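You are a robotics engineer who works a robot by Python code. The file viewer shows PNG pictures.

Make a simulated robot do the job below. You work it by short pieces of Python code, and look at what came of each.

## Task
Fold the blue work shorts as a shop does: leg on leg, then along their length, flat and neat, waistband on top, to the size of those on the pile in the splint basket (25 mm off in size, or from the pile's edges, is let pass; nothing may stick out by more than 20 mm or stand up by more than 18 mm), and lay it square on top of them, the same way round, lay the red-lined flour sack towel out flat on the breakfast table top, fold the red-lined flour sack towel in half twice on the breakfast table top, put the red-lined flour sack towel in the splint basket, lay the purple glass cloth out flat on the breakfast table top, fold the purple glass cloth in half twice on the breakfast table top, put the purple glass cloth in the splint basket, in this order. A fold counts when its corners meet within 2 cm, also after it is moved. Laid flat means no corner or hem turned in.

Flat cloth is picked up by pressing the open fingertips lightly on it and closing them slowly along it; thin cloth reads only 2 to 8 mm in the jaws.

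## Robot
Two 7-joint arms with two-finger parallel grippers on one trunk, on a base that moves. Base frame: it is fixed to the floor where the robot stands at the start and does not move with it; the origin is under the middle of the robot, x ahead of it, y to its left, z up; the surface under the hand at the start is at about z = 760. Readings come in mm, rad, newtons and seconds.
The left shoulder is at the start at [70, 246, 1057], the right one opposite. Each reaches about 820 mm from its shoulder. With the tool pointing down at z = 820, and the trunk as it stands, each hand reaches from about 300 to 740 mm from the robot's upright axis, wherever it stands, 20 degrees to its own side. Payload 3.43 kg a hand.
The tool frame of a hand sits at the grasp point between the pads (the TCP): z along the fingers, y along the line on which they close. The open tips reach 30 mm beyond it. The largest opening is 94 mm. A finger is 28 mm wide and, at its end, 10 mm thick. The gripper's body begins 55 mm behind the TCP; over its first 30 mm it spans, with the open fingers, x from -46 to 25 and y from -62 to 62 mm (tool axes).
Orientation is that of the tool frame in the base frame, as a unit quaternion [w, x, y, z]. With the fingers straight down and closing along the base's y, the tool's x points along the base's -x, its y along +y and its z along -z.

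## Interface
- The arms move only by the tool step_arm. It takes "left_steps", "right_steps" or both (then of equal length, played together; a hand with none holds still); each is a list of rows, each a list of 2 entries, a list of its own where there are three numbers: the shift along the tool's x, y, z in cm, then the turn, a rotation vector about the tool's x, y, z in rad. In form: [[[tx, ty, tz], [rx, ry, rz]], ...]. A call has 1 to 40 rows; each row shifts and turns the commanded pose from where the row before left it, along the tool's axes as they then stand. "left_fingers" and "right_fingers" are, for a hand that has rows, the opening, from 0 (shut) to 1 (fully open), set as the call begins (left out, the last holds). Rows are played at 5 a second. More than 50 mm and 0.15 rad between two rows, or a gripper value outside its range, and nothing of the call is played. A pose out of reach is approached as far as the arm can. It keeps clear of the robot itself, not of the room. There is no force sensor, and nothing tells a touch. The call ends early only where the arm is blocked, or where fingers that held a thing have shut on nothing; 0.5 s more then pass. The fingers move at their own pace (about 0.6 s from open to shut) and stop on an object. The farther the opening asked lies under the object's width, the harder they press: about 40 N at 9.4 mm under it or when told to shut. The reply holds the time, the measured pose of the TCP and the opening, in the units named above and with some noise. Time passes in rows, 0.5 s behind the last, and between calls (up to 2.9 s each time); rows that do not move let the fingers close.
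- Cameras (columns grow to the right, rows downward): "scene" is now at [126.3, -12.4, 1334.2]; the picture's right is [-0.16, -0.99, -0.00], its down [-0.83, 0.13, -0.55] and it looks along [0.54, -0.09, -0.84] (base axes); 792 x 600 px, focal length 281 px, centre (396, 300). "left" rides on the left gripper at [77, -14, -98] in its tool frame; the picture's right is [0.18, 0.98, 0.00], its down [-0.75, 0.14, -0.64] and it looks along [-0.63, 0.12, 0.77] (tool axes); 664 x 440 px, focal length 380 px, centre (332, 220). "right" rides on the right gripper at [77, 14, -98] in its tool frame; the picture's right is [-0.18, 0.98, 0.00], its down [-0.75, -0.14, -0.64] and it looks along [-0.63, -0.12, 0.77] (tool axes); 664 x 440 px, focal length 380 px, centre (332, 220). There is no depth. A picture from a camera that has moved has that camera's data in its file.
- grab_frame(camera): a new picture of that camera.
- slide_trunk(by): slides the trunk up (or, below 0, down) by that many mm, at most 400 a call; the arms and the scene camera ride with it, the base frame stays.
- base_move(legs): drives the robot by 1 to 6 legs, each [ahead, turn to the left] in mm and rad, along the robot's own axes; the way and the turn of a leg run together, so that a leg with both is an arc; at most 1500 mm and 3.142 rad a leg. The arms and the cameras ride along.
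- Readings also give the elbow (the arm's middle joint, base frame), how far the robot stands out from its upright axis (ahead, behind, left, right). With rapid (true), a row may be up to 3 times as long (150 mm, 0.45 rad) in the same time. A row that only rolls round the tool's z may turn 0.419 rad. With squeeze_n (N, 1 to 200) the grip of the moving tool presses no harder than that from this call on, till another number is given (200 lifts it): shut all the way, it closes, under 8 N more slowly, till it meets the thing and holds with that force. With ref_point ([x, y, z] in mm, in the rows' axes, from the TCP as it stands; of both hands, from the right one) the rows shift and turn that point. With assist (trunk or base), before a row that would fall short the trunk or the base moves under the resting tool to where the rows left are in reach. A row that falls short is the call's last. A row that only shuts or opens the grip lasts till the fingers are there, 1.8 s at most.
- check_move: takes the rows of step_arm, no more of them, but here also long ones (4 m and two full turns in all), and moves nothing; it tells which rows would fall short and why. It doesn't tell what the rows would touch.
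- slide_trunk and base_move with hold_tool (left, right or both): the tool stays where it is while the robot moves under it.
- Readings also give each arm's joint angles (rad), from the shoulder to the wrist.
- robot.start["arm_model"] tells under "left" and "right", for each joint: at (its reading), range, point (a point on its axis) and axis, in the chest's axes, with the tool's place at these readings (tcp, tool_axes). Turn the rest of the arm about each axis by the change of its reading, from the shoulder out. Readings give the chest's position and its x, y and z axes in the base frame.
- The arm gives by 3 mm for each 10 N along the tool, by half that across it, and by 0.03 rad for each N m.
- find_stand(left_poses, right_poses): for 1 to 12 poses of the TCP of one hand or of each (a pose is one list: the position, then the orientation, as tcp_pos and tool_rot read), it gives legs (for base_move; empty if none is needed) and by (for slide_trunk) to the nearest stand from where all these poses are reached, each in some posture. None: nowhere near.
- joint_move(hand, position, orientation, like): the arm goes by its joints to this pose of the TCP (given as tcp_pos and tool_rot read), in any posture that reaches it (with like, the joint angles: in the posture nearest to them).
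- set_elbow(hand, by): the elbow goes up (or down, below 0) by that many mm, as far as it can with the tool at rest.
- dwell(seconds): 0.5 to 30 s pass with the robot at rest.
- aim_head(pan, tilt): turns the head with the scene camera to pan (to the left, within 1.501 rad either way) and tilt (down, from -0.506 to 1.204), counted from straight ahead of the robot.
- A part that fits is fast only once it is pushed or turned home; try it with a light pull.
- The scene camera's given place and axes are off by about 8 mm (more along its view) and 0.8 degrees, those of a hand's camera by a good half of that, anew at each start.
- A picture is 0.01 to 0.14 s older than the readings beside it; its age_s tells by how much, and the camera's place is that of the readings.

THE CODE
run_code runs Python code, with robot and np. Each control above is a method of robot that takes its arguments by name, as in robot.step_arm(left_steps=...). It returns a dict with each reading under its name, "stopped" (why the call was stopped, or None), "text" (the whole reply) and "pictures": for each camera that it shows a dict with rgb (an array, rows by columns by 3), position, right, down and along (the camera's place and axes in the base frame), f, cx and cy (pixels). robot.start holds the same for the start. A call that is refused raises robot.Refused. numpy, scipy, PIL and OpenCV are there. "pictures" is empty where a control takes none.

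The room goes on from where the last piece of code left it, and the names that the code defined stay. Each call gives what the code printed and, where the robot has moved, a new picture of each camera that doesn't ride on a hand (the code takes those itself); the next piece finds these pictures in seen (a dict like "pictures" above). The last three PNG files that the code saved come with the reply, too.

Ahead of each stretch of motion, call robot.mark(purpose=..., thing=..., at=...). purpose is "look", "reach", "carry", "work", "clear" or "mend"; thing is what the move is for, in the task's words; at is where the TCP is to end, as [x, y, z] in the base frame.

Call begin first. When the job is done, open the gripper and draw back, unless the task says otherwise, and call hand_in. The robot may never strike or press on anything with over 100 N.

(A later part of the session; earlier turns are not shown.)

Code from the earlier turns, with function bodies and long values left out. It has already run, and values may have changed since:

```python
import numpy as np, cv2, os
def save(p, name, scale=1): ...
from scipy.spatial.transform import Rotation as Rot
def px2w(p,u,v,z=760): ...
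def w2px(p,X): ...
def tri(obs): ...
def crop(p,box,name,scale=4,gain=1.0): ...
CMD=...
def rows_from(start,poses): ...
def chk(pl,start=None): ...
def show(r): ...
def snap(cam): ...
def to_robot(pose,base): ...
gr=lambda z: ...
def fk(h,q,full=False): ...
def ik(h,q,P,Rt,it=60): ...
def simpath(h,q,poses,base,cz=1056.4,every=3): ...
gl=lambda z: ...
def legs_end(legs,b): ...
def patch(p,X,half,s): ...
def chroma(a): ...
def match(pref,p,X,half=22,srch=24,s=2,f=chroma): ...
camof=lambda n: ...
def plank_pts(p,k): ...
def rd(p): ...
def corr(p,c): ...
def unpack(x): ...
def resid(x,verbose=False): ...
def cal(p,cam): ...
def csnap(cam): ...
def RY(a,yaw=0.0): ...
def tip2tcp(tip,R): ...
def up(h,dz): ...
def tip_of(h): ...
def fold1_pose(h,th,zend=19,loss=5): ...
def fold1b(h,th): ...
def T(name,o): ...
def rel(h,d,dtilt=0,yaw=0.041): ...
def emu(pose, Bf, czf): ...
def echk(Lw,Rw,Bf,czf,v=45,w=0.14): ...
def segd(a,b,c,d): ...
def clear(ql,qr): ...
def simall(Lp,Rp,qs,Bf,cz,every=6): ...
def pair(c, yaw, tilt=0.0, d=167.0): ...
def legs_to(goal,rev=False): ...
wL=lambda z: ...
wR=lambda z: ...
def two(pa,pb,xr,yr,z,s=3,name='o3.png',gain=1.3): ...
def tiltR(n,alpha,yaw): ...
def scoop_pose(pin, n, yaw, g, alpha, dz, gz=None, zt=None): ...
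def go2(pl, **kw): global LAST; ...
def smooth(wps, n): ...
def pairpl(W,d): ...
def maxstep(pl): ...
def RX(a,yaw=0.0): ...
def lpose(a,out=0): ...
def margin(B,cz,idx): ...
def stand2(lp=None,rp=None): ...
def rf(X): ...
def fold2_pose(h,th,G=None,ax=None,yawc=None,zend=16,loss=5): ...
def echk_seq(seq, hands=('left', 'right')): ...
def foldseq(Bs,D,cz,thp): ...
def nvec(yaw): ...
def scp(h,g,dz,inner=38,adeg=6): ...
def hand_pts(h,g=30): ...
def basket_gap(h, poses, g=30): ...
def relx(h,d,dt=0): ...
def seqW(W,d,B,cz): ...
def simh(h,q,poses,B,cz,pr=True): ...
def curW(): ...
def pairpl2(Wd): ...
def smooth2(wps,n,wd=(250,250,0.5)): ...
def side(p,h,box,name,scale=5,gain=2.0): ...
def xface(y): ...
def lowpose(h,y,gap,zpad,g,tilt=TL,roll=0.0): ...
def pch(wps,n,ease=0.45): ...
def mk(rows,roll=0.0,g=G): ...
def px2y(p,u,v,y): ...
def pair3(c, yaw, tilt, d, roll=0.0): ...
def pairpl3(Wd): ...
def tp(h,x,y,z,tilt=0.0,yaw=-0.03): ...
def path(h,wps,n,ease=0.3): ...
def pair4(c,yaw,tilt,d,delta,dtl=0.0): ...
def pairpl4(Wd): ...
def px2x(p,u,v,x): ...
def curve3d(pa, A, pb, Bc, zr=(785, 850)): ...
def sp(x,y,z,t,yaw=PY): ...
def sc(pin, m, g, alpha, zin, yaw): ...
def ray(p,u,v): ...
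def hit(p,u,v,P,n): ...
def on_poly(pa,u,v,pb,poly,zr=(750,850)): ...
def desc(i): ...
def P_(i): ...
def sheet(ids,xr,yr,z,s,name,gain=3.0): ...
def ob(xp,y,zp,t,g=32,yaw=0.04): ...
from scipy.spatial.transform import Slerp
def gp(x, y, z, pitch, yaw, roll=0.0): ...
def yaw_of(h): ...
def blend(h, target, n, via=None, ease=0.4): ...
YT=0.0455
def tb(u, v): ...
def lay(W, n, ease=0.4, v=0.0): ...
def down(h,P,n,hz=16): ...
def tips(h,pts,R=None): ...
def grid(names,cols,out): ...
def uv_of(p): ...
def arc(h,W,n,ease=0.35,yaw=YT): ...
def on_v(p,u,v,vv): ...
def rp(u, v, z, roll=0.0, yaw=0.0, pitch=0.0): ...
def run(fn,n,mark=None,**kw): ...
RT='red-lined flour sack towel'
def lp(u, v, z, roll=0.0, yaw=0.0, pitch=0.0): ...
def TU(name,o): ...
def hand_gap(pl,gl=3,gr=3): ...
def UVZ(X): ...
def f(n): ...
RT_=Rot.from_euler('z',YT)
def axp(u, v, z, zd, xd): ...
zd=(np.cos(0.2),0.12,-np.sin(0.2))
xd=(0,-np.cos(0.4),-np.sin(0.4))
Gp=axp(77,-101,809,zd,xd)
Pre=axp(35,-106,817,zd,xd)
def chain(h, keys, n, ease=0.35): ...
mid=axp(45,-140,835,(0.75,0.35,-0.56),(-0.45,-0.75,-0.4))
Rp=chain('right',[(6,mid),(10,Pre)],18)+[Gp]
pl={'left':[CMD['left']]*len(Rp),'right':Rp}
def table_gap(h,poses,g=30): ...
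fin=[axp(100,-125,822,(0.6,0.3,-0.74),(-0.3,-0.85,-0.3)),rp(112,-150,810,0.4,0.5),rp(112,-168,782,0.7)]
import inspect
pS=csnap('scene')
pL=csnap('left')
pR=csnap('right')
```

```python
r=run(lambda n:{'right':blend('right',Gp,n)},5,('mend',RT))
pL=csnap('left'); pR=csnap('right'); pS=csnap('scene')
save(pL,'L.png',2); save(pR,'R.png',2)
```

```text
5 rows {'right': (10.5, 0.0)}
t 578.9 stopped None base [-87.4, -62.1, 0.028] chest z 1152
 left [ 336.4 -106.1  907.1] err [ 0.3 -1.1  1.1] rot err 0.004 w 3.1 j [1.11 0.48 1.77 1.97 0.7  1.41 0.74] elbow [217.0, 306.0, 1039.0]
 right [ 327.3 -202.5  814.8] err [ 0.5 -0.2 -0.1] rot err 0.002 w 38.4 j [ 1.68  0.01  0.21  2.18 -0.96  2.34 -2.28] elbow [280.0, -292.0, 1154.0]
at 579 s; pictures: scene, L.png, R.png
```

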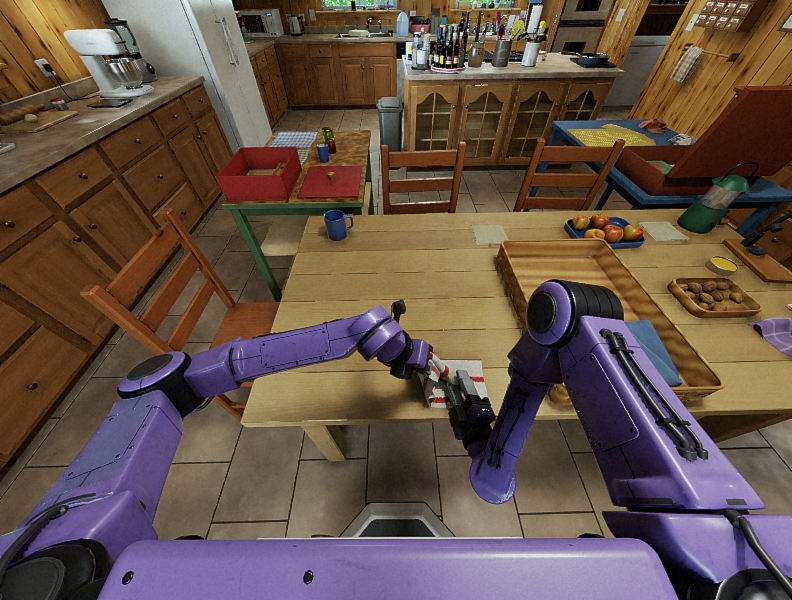

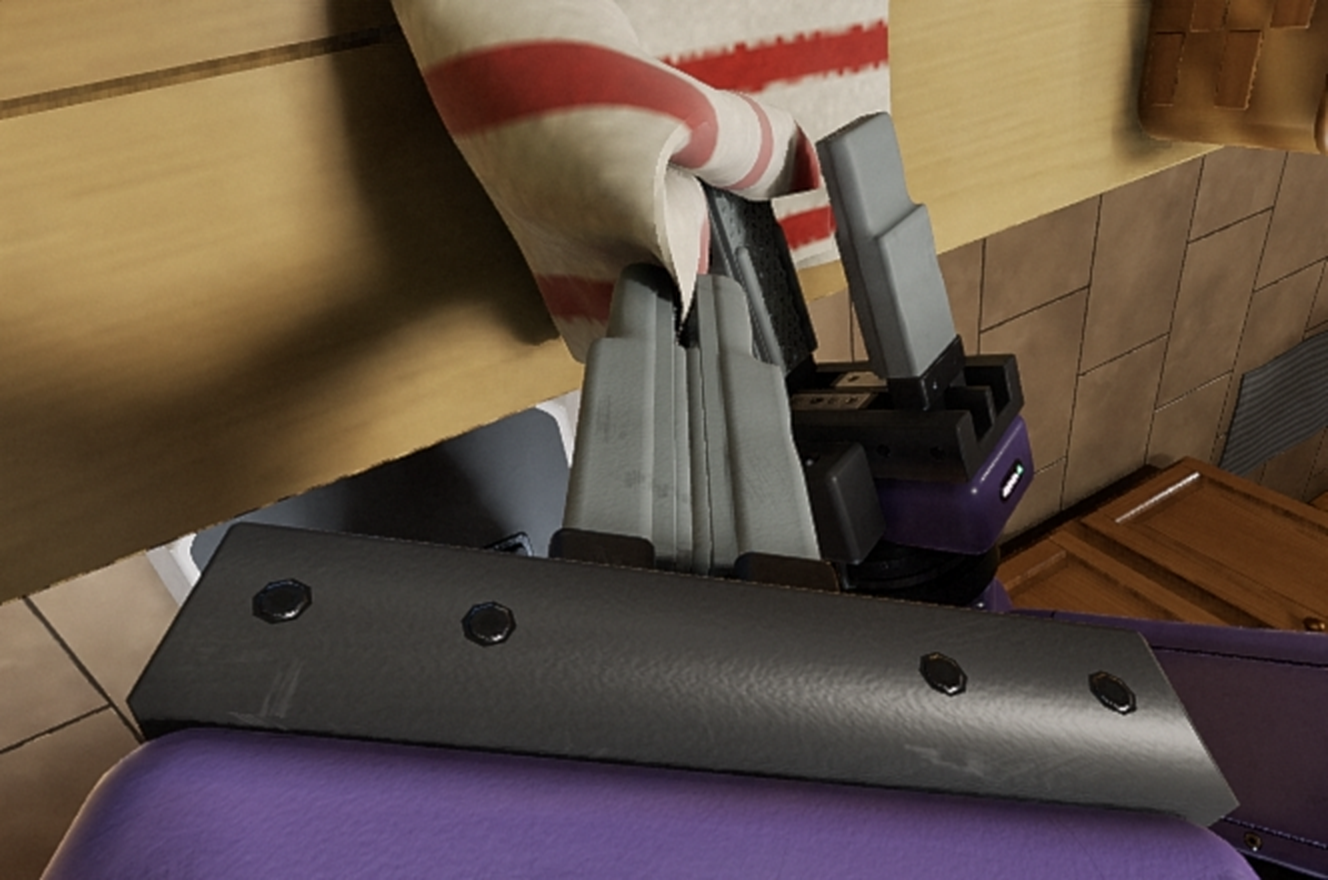

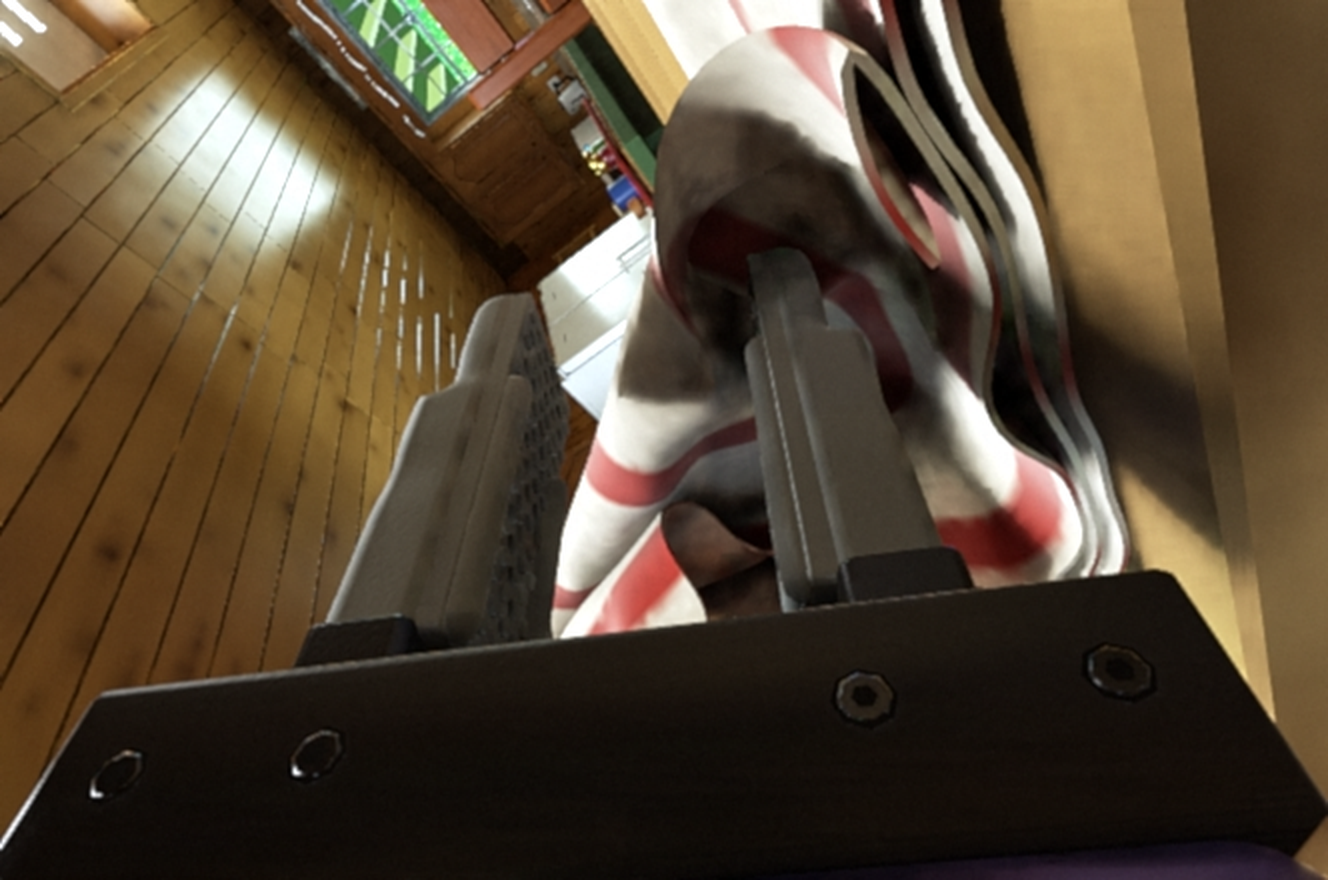

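```python
r=run(lambda n:{'right':[CMD['right']]*n},1,('mend',RT),rf=0.0,squeeze_n=22)
pL=csnap('left'); pR=csnap('right'); pS=csnap('scene')
save(pL,'L.png',2); save(pR,'R.png',2)
```

```text
1 rows {'right': (0.0, 0.0)}
t 581.1 stopped None base [-87.4, -62.1, 0.028] chest z 1153
 left [ 336.4 -106.2  907.1] err [ 0.3 -1.2  1.1] rot err 0.004 w 3.1 j [1.11 0.48 1.77 1.97 0.7  1.41 0.74] elbow [217.0, 306.0, 1039.0]
 right [ 327.2 -202.5  814.3] err [ 0.4 -0.2 -0.6] rot err 0.004 w 2.7 j [ 1.67  0.03  0.21  2.17 -0.96  2.34 -2.29] elbow [280.0, -296.0, 1152.0]
at 581 s; pictures: scene, L.png, R.png
```

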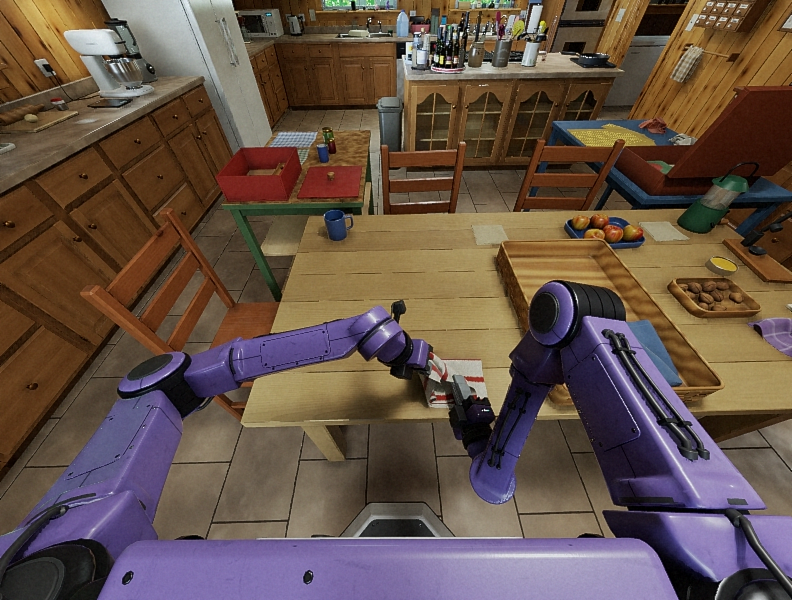

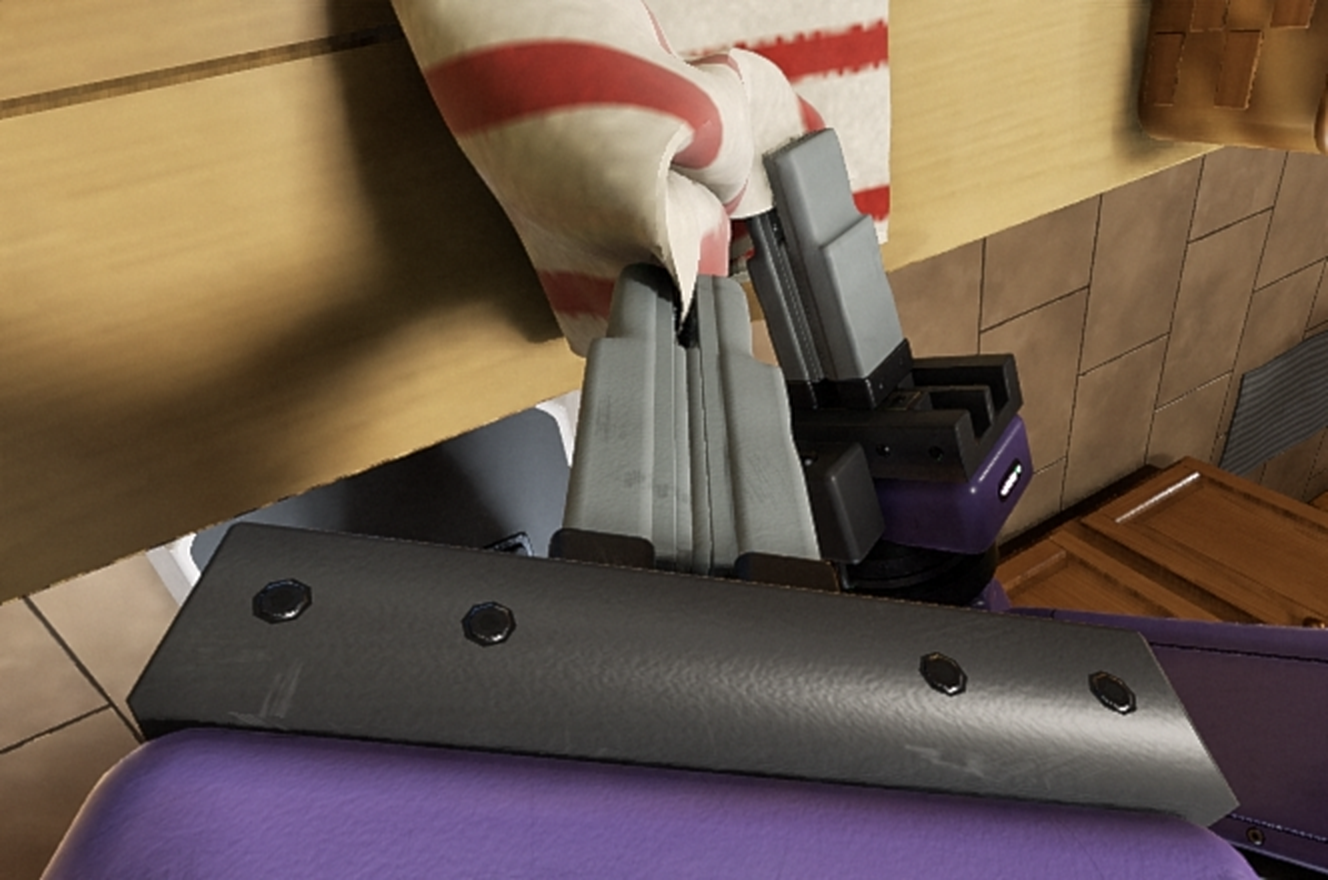

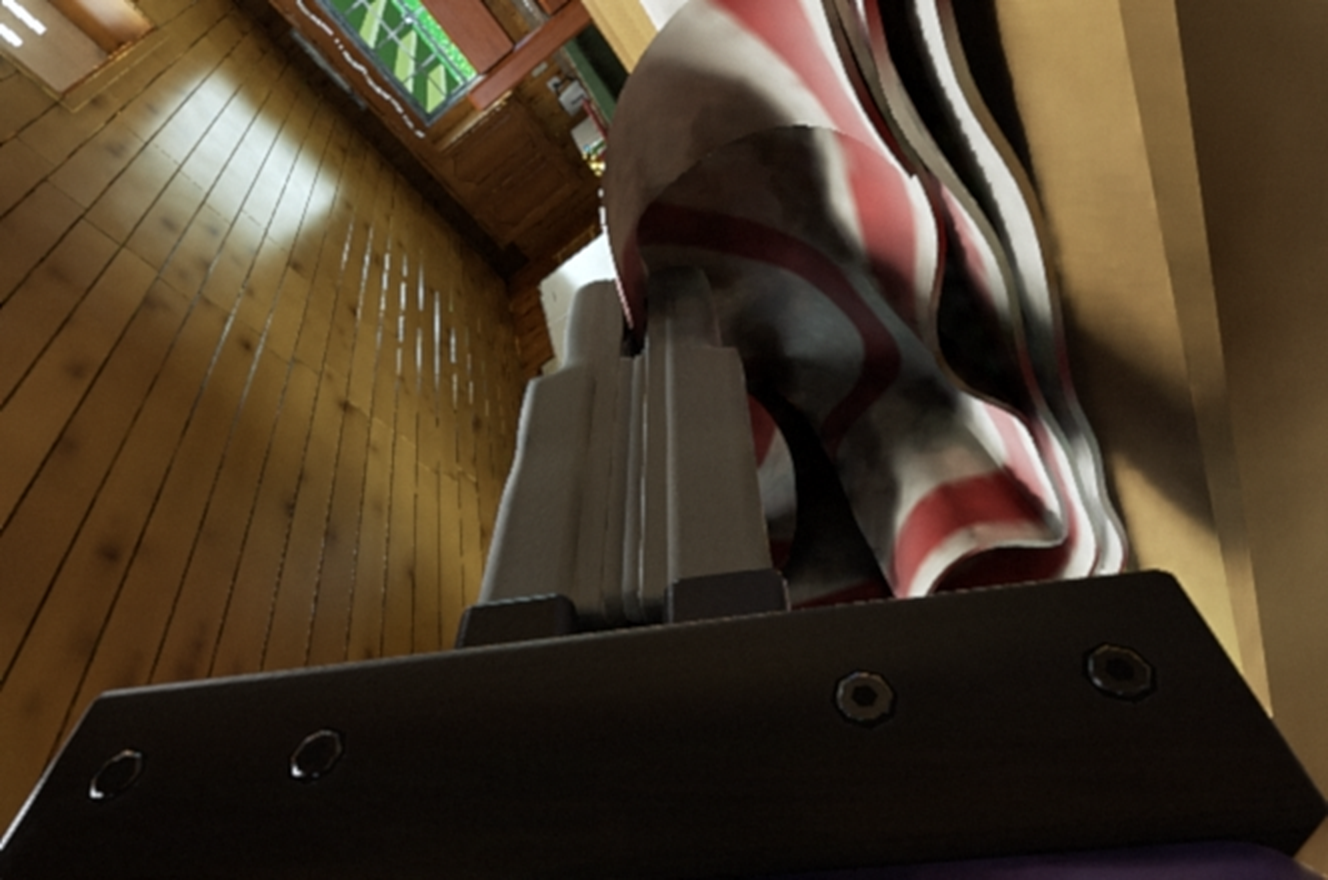

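```python
def swing(n):
    R_=chain('right',[(0.4,fin[0]),(0.75,fin[1]),(1,fin[2])],n)
    L_=chain('left',[(0.4,lp(78,-45,868,-0.55,-0.3,0.12)),(0.75,lp(92,-80,848,-0.6,-0.2,0.08)),(1,lp(98,-108,825,-0.65,-0.15,0.05))],n)
    return {'left':L_,'right':R_}
pl=swing(20)
print(maxstep(pl)); print(hand_gap(pl))
r=robot.check_move(**{h+'_steps':rows_from(CMD[h],pl[h]) for h in pl}); print(r['text'])
for k in range(0,20,2):
    a=pl['left'][k]; b=pl['right'][k]
    ta=a[0]+a[1].apply([0,0,30.]); tb_=b[0]+b[1].apply([0,0,30.])
    print(k,np.round([*uv_of(ta),ta[2]]),np.round([*uv_of(tb_),tb_[2]]),np.round(np.linalg.norm(ta-tb_)), np.round(np.linalg.norm(ta-np.array([*tb(24,0),762]))))
```

```text
{'left': (np.float64(7.6), np.float64(0.021)), 'right': (np.float64(7.8), np.float64(0.179))}
[72. 69. 66. 64. 62. 61. 60. 58. 51. 43. 40. 36. 35. 43. 54. 55. 56. 57. 58. 58.]
every row is in reach
0 [ 67. -23. 879.] [  79. -103.  811.] 106.0 127.0
2 [ 69. -27. 878.] [  85. -108.  816.] 103.0 127.0
4 [ 72. -32. 875.] [  91. -113.  819.] 100.0 127.0
6 [ 75. -40. 871.] [  96. -120.  822.] 97.0 127.0
8 [ 79. -48. 866.] [ 102. -128.  822.] 94.0 128.0
10 [ 85. -60. 860.] [ 107. -136.  819.] 90.0 130.0
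12 [ 89. -72. 853.] [ 111. -145.  814.] 85.0 133.0
14 [ 93. -84. 845.] [ 112. -153.  808.] 81.0 137.0
16 [ 96. -95. 837.] [ 112. -160.  798.] 78.0 140.0
18 [  97. -104.  829.] [ 112. -165.  787.] 76.0 144.0
at 581 s; pictures: scene
```

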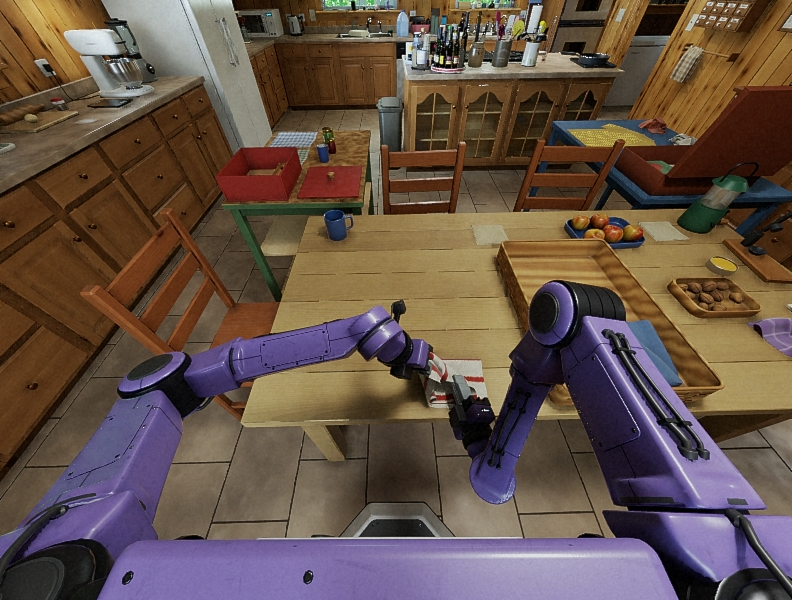

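```python
print(basket_gap('right',pl['right']), table_gap('right',pl['right']))
def swing1(n):
    R_=chain('right',[(0.53,fin[0]),(1,fin[1])],n)
    L_=chain('left',[(0.53,lp(78,-45,868,-0.55,-0.3,0.12)),(1,lp(92,-80,848,-0.6,-0.2,0.08))],n)
    return {'left':L_,'right':R_}
r=run(swing1,18,('mend',RT))
pL=csnap('left'); pR=csnap('right'); pS=csnap('scene')
save(pL,'L.png',2); save(pR,'R.png',2); crop(pS,(370,300,530,440),'S.png',6,1.2)
```

```text
(np.float64(30.4), np.float64(767.1)) 7.2
18 rows {'left': (5.4, 0.017), 'right': (6.3, 0.146)}
t 585.3 stopped None base [-87.4, -62.1, 0.028] chest z 1152
 left [ 367.  -160.7  874.4] err [ 0.4 -1.7  1.7] rot err 0.007 w 3.1 j [1.02 0.3  1.81 1.69 0.77 1.28 0.76] elbow [220.0, 255.0, 1009.0]
 right [ 393.2 -256.4  837. ] err [-0.3  0.  -0.6] rot err 0.006 w 2.7 j [ 2.23  0.3   0.09  1.82  0.44 -0.57 -0.81] elbow [228.0, -378.0, 1299.0]
at 585 s; pictures: scene, L.png, R.png, S.png
```

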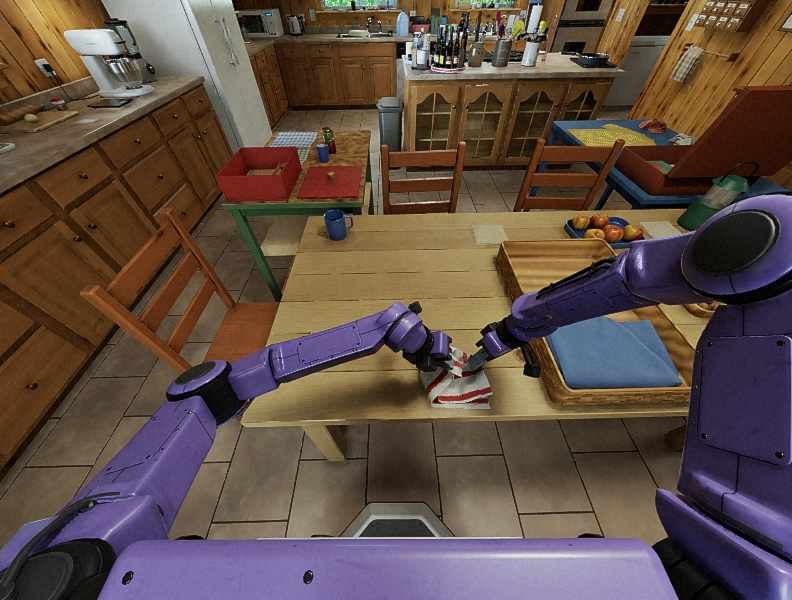

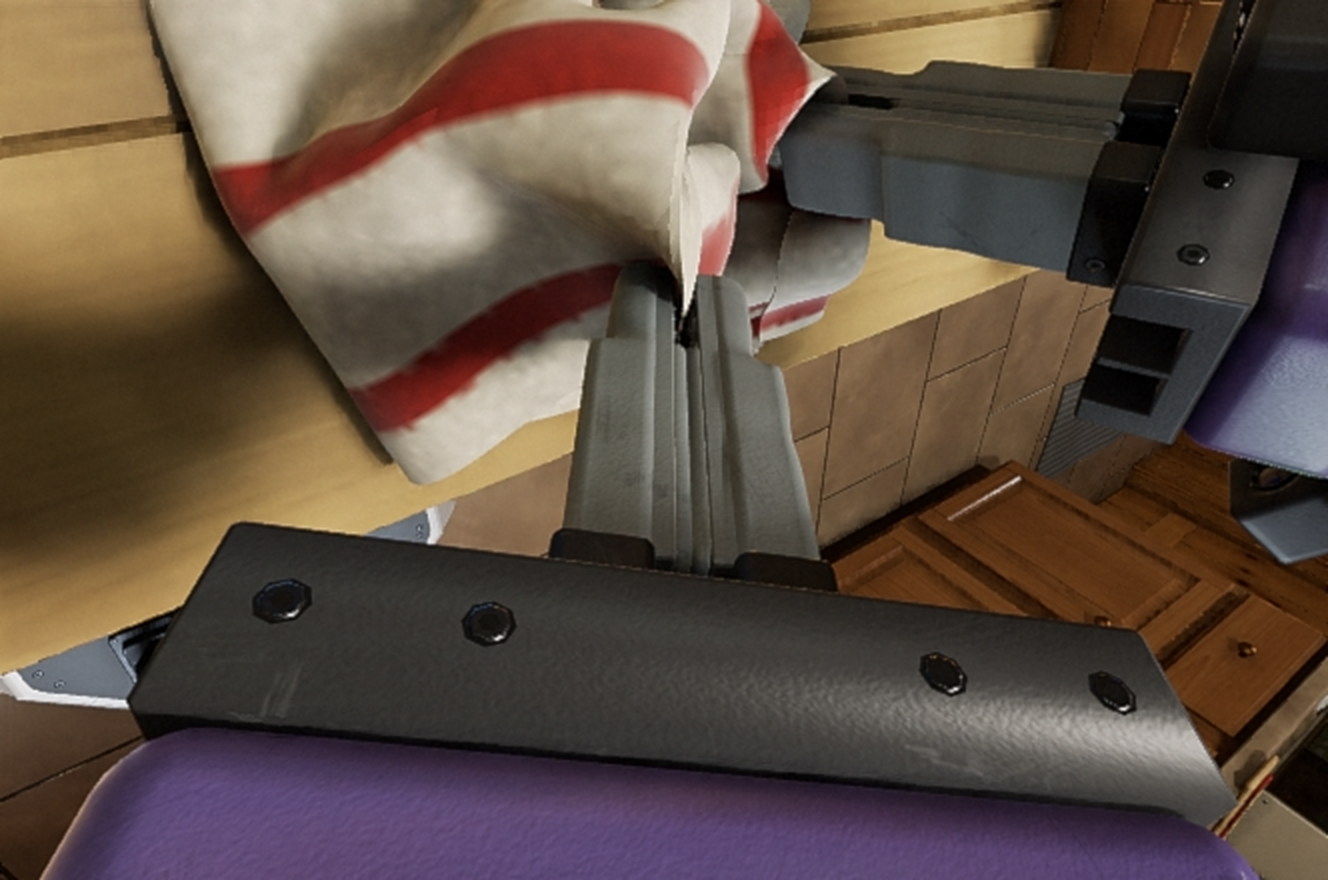

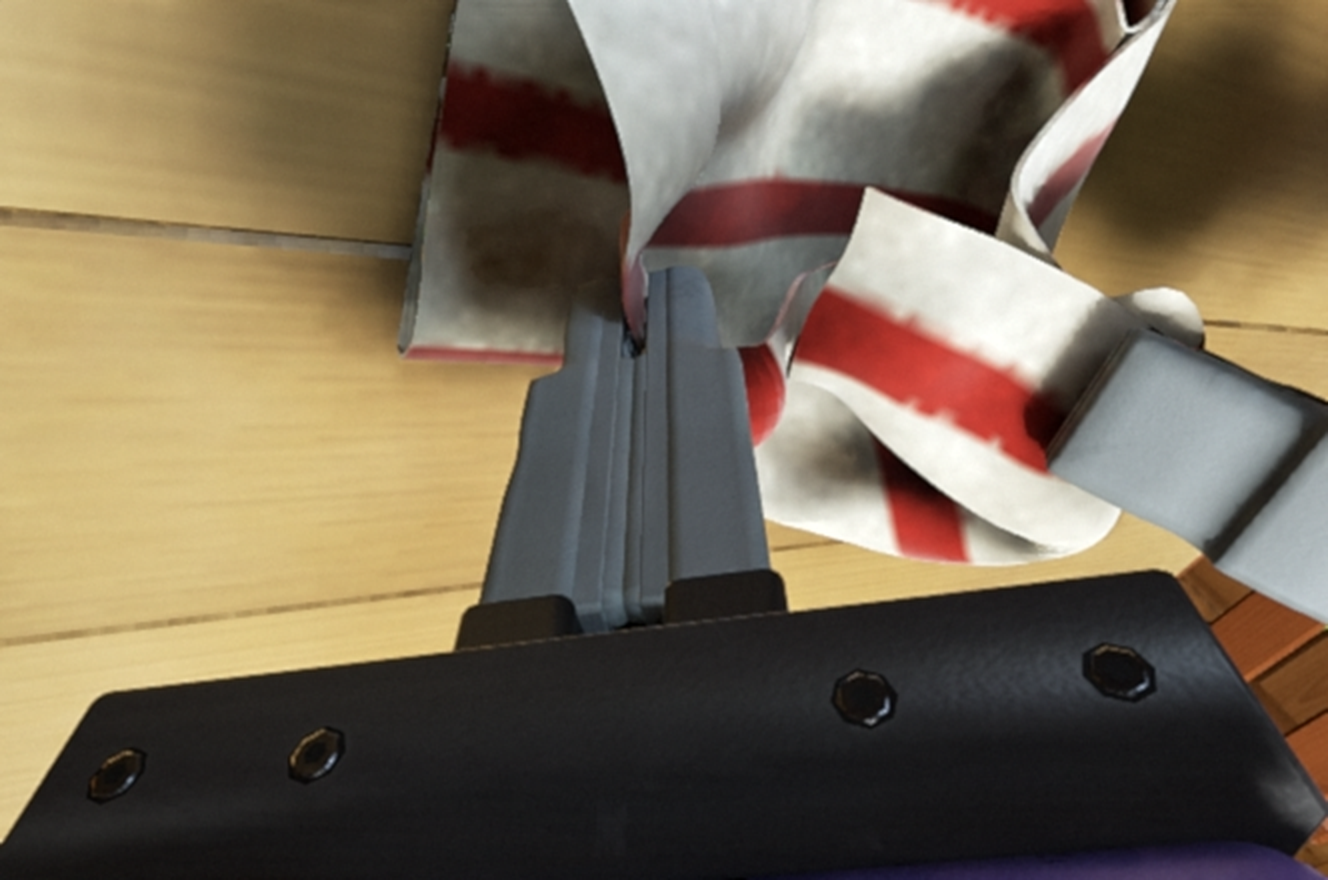

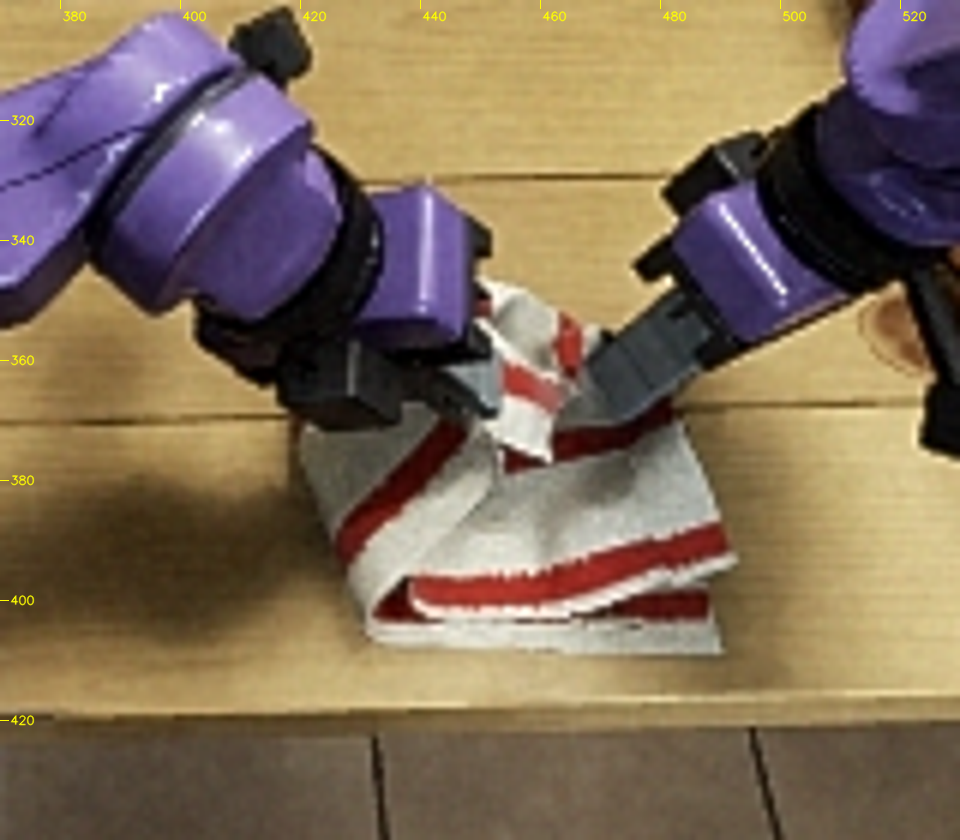

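```python
crop(pL,(330,0,470,190),'Lc.png',6,1.3); crop(pR,(180,0,620,300),'Rc.png',3,1.3)
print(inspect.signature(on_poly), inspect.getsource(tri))
print(np.round([*uv_of(px2w(pS,490,408.5,760))],1),np.round([*uv_of(px2w(pS,492.5,393,790))],1))
TU('Bcorner',[(pS,461.5,376.7),(pR,434,94)])
```

```text
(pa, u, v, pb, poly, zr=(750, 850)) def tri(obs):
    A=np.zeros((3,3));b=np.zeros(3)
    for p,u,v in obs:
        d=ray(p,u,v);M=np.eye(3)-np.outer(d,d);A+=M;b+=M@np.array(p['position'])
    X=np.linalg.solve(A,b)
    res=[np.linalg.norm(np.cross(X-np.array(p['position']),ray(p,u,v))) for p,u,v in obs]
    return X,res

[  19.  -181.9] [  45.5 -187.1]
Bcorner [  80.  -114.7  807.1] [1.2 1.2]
at 585 s; pictures: Lc.png, Rc.png
```

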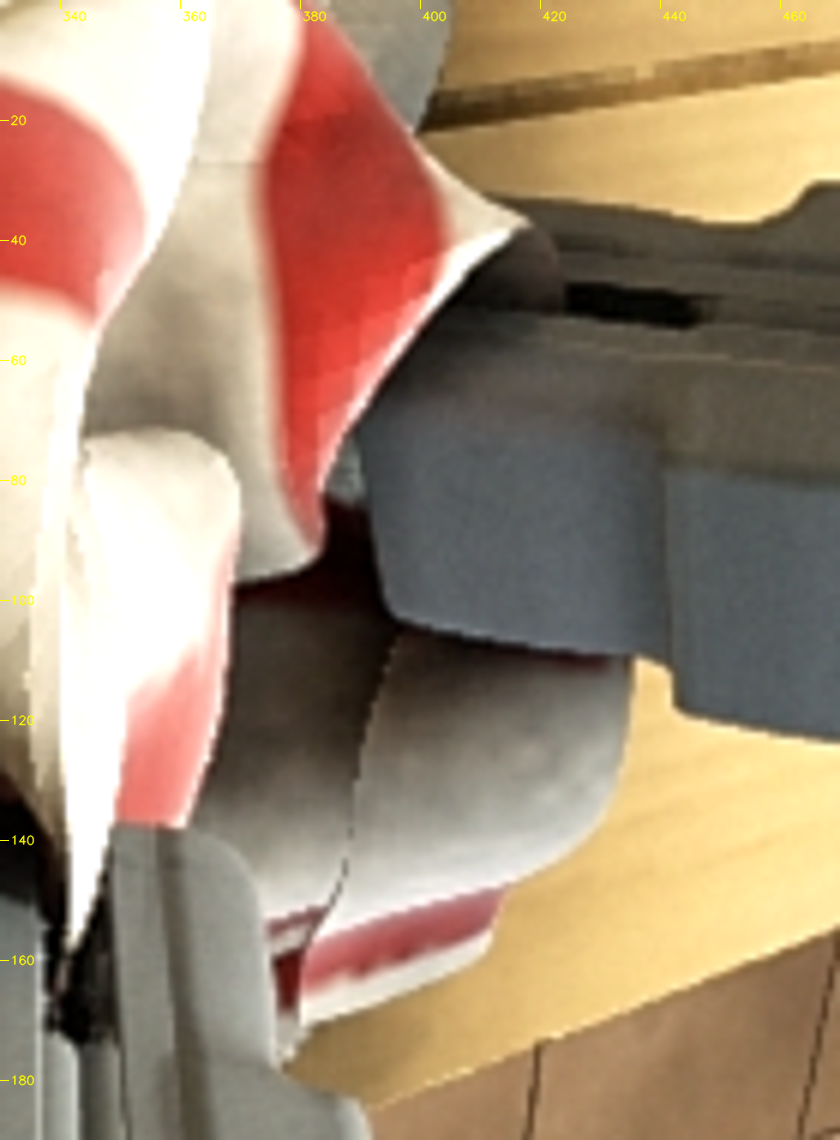

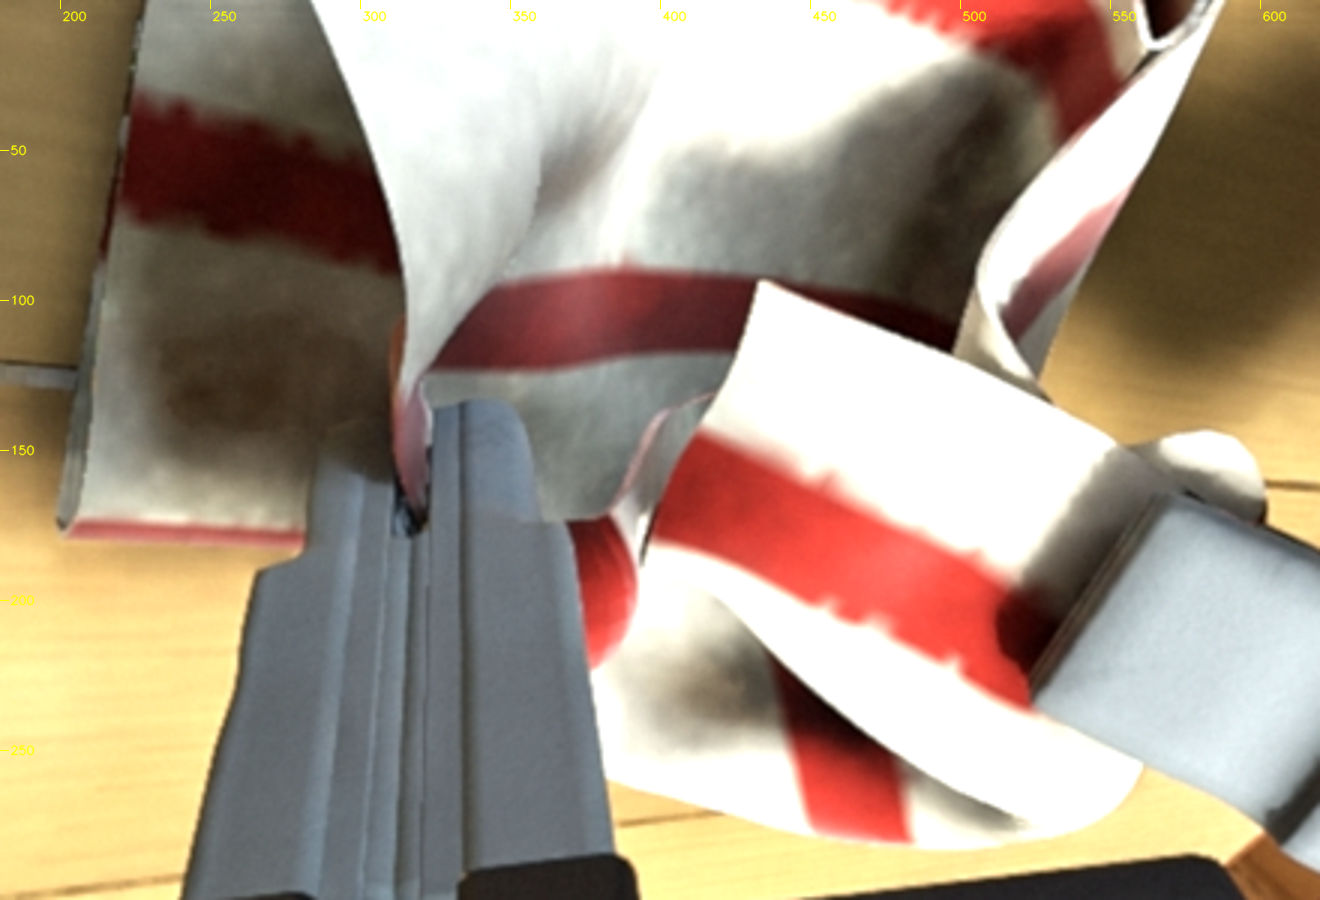

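```python
TU('Tcorner',[(pS,492.7,393.2),(pL,411.5,158)])
TU('T s5 edge',[(pS,490.3,387.2),(pL,414,148)])
TU('B near fold',[(pS,431.5,405),(pL,207,241)])
for nm,px in dict(Tfold=(439,400),Bfold=(431.5,405),farfold=(418,370)).items():
    for z in (762,775,790): print(nm,z,np.round(uv_of(px2w(pS,*px,z))))
for px in [(197,232),(207,241),(125,117),(105,82),(75,0)]:
    print(px,np.round(uv_of(px2w(pL,*px,765))))
print('R rib end',np.round(uv_of(px2w(pR,201,176,763)),1),np.round(uv_of(px2w(pR,281,180,763)),1), 's4',np.round(uv_of(px2w(pR,225,31,763)),1),np.round(uv_of(px2w(pR,221,70,763)),1))
crop(pS,(410,340,505,420),'S.png',12,1.3)
```

```text
Tcorner [  43.7 -186.1  791.5] [0.9 0.9]
T s5 edge [  55.6 -181.   798.3] [1.5 1.5]
B near fold [ 25.  -37.9 774.9] [0.5 0.5]
Tfold 762 [ 42. -59.]
Tfold 775 [ 37. -57.]
Tfold 790 [ 31. -55.]
Bfold 762 [ 30. -39.]
Bfold 775 [ 25. -37.]
Bfold 790 [ 19. -36.]
farfold 762 [125. -12.]
farfold 775 [118. -11.]
farfold 790 [111. -10.]
(197, 232) [ 27. -36.]
(207, 241) [ 18. -40.]
(125, 117) [102. -19.]
(105, 82) [119. -15.]
(75, 0) [150. -15.]
R rib end [ 153.2 -184.6] [ 154.4 -143.8] s4 [  85.9 -182.7] [ 100.7 -182.2]
at 585 s; pictures: S.png
```

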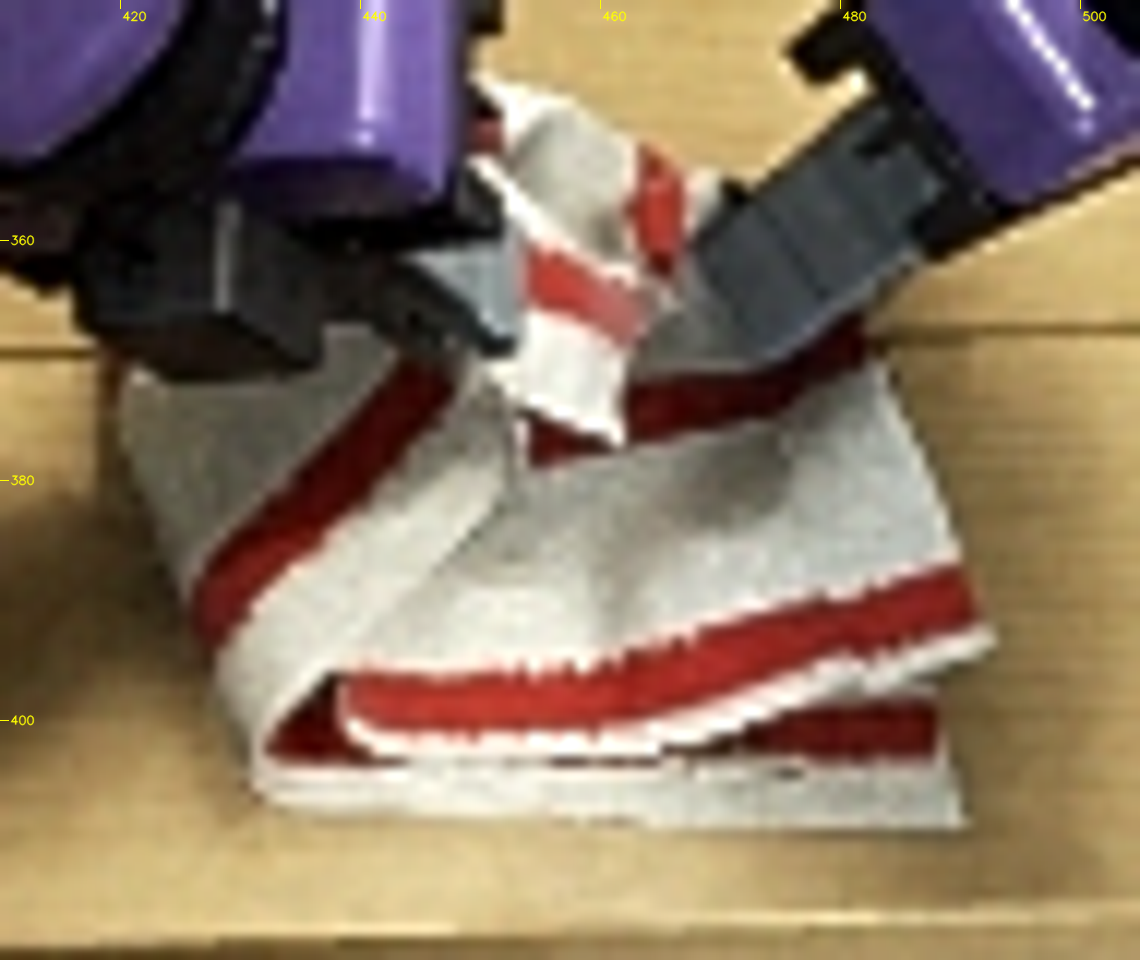

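```python
def intool(h,X): return np.round(CMD[h][1].inv().apply(X-tip_of(h)),1)
a=TU('Bc',[(pS,461.7,376.9),(pR,433.5,93.7)]); print(intool('left',a))
a=TU('s1 near end',[(pS,463.0,368.7),(pR,413,143.5)]); print(intool('left',a))
a=TU('s1 far end',[(pS,464.2,364.6),(pR,397,179)]); print(intool('left',a))
for x in (-14,14):
    for y in (-11,0,11):
        X=tip_of('left')+CMD['left'][1].apply([x,y,0]); print(x,y,np.round(w2px(pR,X),1),np.round(w2px(pS,X),1))
crop(pL,(270,40,420,200),'Lc.png',6,0.9)
```

```text
Bc [  79.7 -115.1  807.1] [1. 1.]
[-15.    9.   52.4]
s1 near end [  97.4 -119.9  814.8] [1.4 1.4]
[ 4.1 13.6 50.3]
s1 far end [ 108.4 -124.1  819.4] [0.6 0.6]
[16.3 17.4 49.6]
Traceback (most recent call last):
  File "code249", line 8, in <module>
    X=tip_of('left')+CMD['left'][1].apply([x,y,0]); print(x,y,np.round(w2px(pR,X),1),np.round(w2px(pS,X),1))
                                                              ~~~~~~~~^^^^^^^^^^^^^^
ValueError: setting an array element with a sequence. The requested array has an inhomogeneous shape after 1 dimensions. The detected shape was (2,) + inhomogeneous part.
at 585 s; pictures: none, as the robot has not moved
```

```python
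crop(pR,(470,0,664,200),'Rc.png',6,0.9); crop(pS,(420,355,475,415),'S.png',18,1.3)
```

```text
at 585 s; pictures: Rc.png, S.png
```

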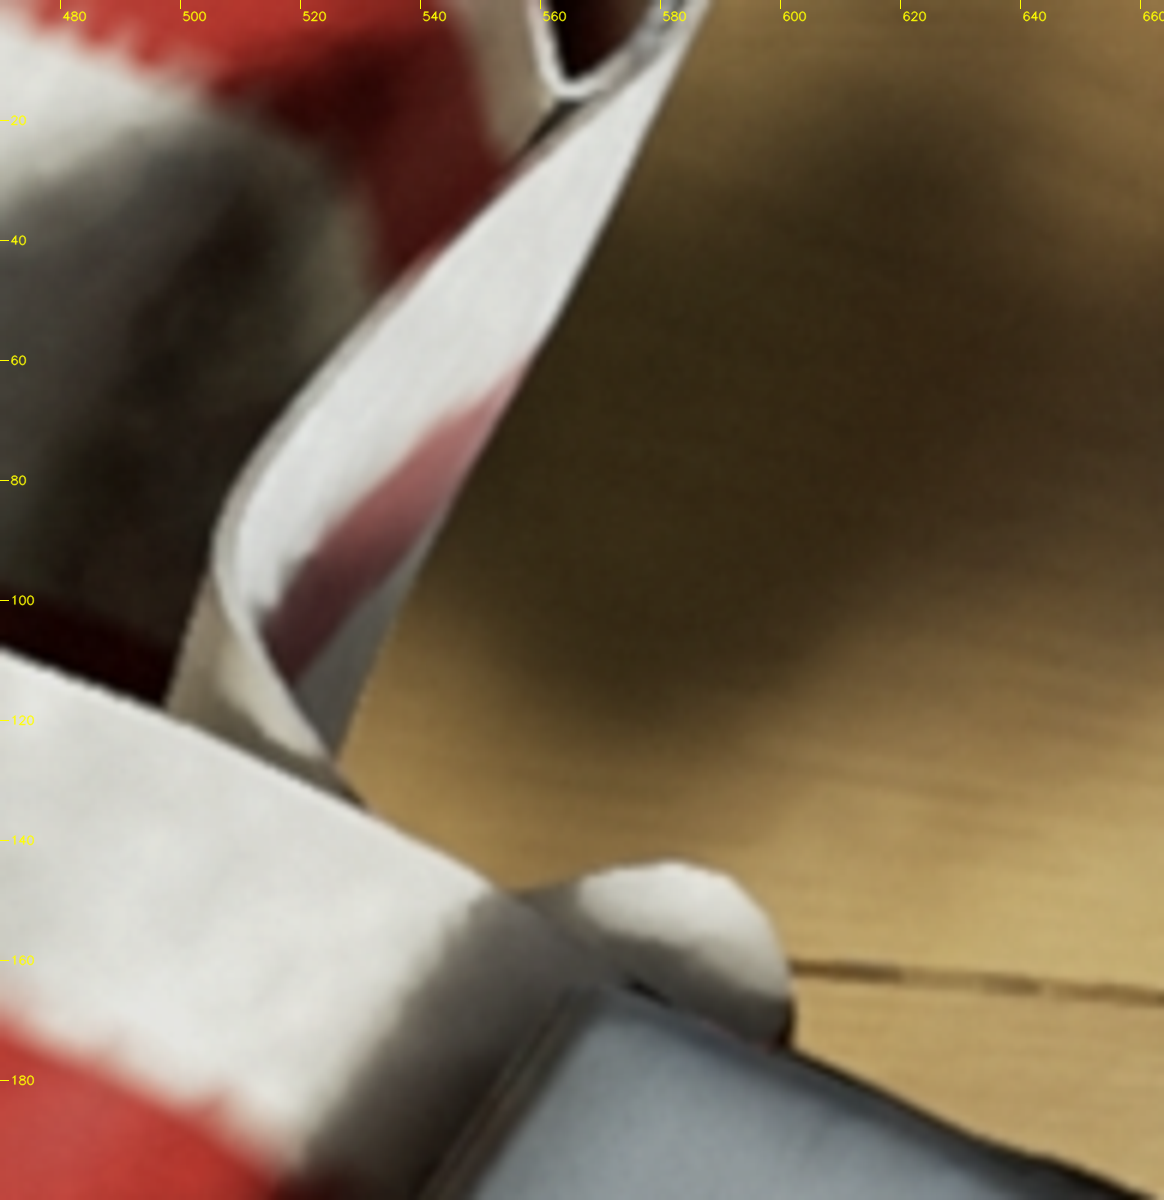

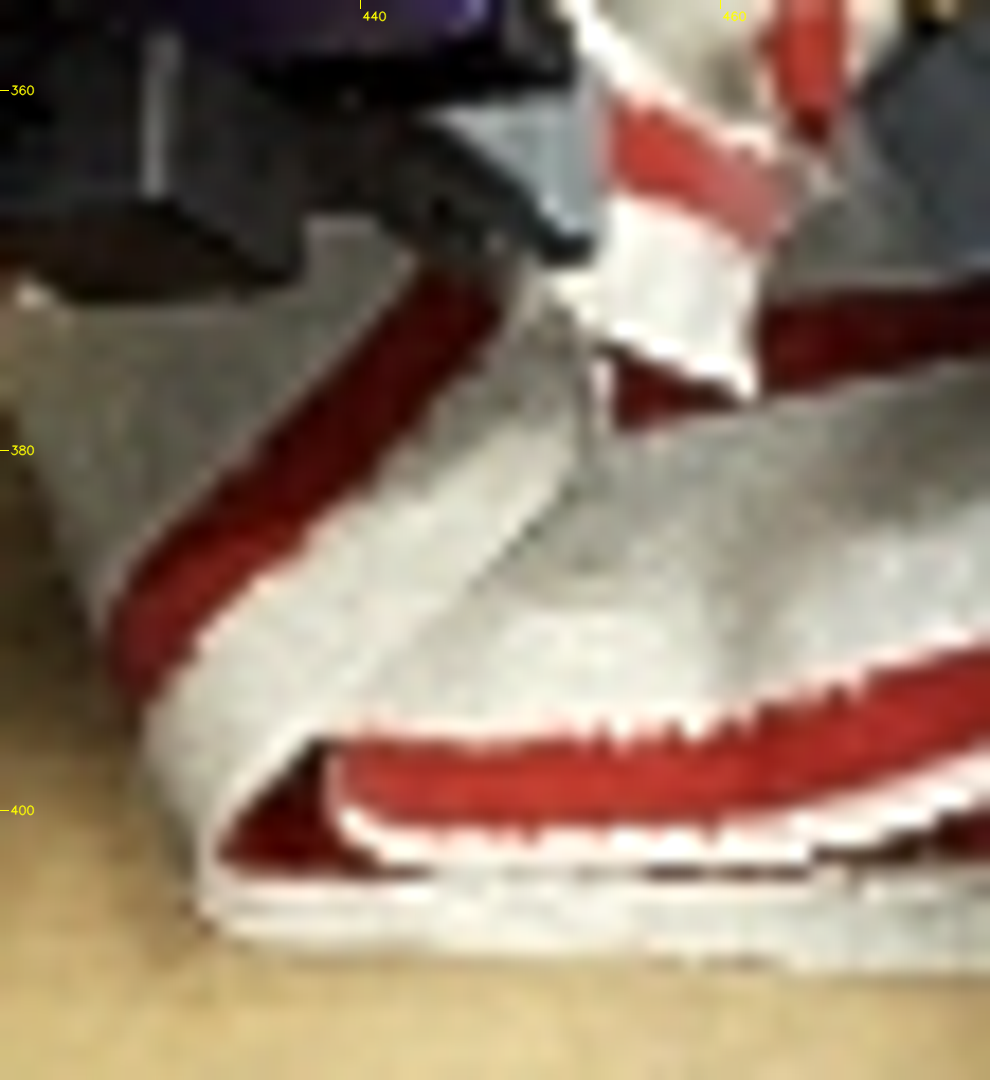

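```python
poly=[(431.3,404.5),(433,401),(438,396),(444,389.5),(450,383.5),(452.5,380),(452.3,374),(450.5,371)]
pts=[]
for px in [(585,0),(570,17),(545,41),(520,67),(507,85),(506,100),(515,113),(527,130)]:
    X,e=on_poly(pR,*px,pS,poly,(760,860)); pts.append(X); print(px,np.round([*uv_of(X),X[2]]),e,intool('left',X))
pts=np.array(pts); print(np.linalg.norm(np.diff(pts,axis=0),axis=1).sum())
for x in (-14,14):
    for y in (-11,0,11):
        X=tip_of('left')+CMD['left'][1].apply([x,y,0]); print(x,y,np.round(w2px(pR,X)[0],1),np.round(w2px(pS,X)[0],1),np.round(w2px(pL,X)[0],1))
```

```text
(585, 0) [ 36. -48. 791.] 0.1 [-69.1 -46.1  24.2]
(570, 17) [ 42. -57. 796.] 0.1 [-60.4 -37.3  25.7]
(545, 41) [ 52. -68. 801.] 0.1 [-48.3 -27.   29. ]
(520, 67) [ 62. -82. 808.] 0.1 [-35.9 -14.1  31.7]
(507, 85) [ 69. -88. 812.] 0.1 [-28.3  -8.3  32.2]
(506, 100) [ 73. -89. 816.] 0.1 [-23.3  -5.5  29.7]
(515, 113) [ 74. -89. 823.] 0.2 [-20.4  -2.5  24.3]
(527, 130) [ 77. -88. 830.] 0.1 [-16.9  -0.1  17.6]
77.34891739505639
-14 -11 [568.4 155.4] [444.9 371.2] [300.4 190.5]
-14 0 [570.7 158.6] [449.1 370.8] [325.6 194.3]
-14 11 [573.4 162.2] [453.4 370.4] [350.4 198.1]
14 -11 [526.7 217.5] [445.  359.9] [309.6 131.8]
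14 0 [526.1 224.4] [449.1 359.4] [337.8 136.6]
14 11 [525.4 232.2] [453.3 358.9] [365.5 141.3]
at 585 s; pictures: none, as the robot has not moved
```

```python
def up2(n):
    R_=chain('right',[(0.33,rp(112,-115,878,0.5,0.28)),(0.68,rp(112,-45,932,0.35,0.1)),(1,rp(112,10,920,0.25,0.0))],n)
    L_=chain('left',[(0.33,lp(76,-52,864,-0.6,-0.12,0.05)),(0.68,lp(54,-8,872,-0.6,-0.05,0.0)),(1,lp(46,24,852,-0.65,0,0))],n)
    return {'left':L_,'right':R_}
pl=up2(14)
print(maxstep(pl)); print(hand_gap(pl))
r=robot.check_move(**{h+'_steps':rows_from(CMD[h],pl[h]) for h in pl}); print(r['text'])
for a,b in zip(pl['left'],pl['right']):
    ta=a[0]+a[1].apply([0,0,30.]); rb=b[0]+b[1].apply([-40,0,18.])
    print(np.round([*uv_of(ta),ta[2]]),np.round([*uv_of(rb),rb[2]]),np.round(np.linalg.norm(ta-rb)))
```

```text
{'left': (np.float64(12.9), np.float64(0.021)), 'right': (np.float64(25.8), np.float64(0.058))}
[48. 47. 46. 46. 48. 46. 46. 43. 38. 34. 30. 28. 27. 25.]
every row is in reach
[ 90. -77. 851.] [ 148. -135.  840.] 83.0
[ 87. -72. 854.] [ 148. -131.  852.] 85.0
[ 84. -66. 858.] [ 149. -126.  866.] 89.0
[ 80. -60. 861.] [ 150. -119.  880.] 94.0
[ 76. -52. 864.] [ 150. -111.  894.] 100.0
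[ 71. -42. 867.] [151. -98. 910.] 107.0
[ 65. -31. 869.] [151. -81. 926.] 115.0
[ 59. -20. 871.] [152. -63. 939.] 123.0
[ 54.  -9. 872.] [152. -47. 945.] 127.0
[ 52.  -1. 871.] [152. -33. 944.] 129.0
[ 49.   7. 867.] [152. -21. 943.] 131.0
[ 48.  14. 862.] [152. -10. 941.] 133.0
[ 47.  19. 857.] [152.  -1. 937.] 134.0
[ 46.  24. 852.] [152.   7. 932.] 134.0
at 585 s; pictures: scene
```

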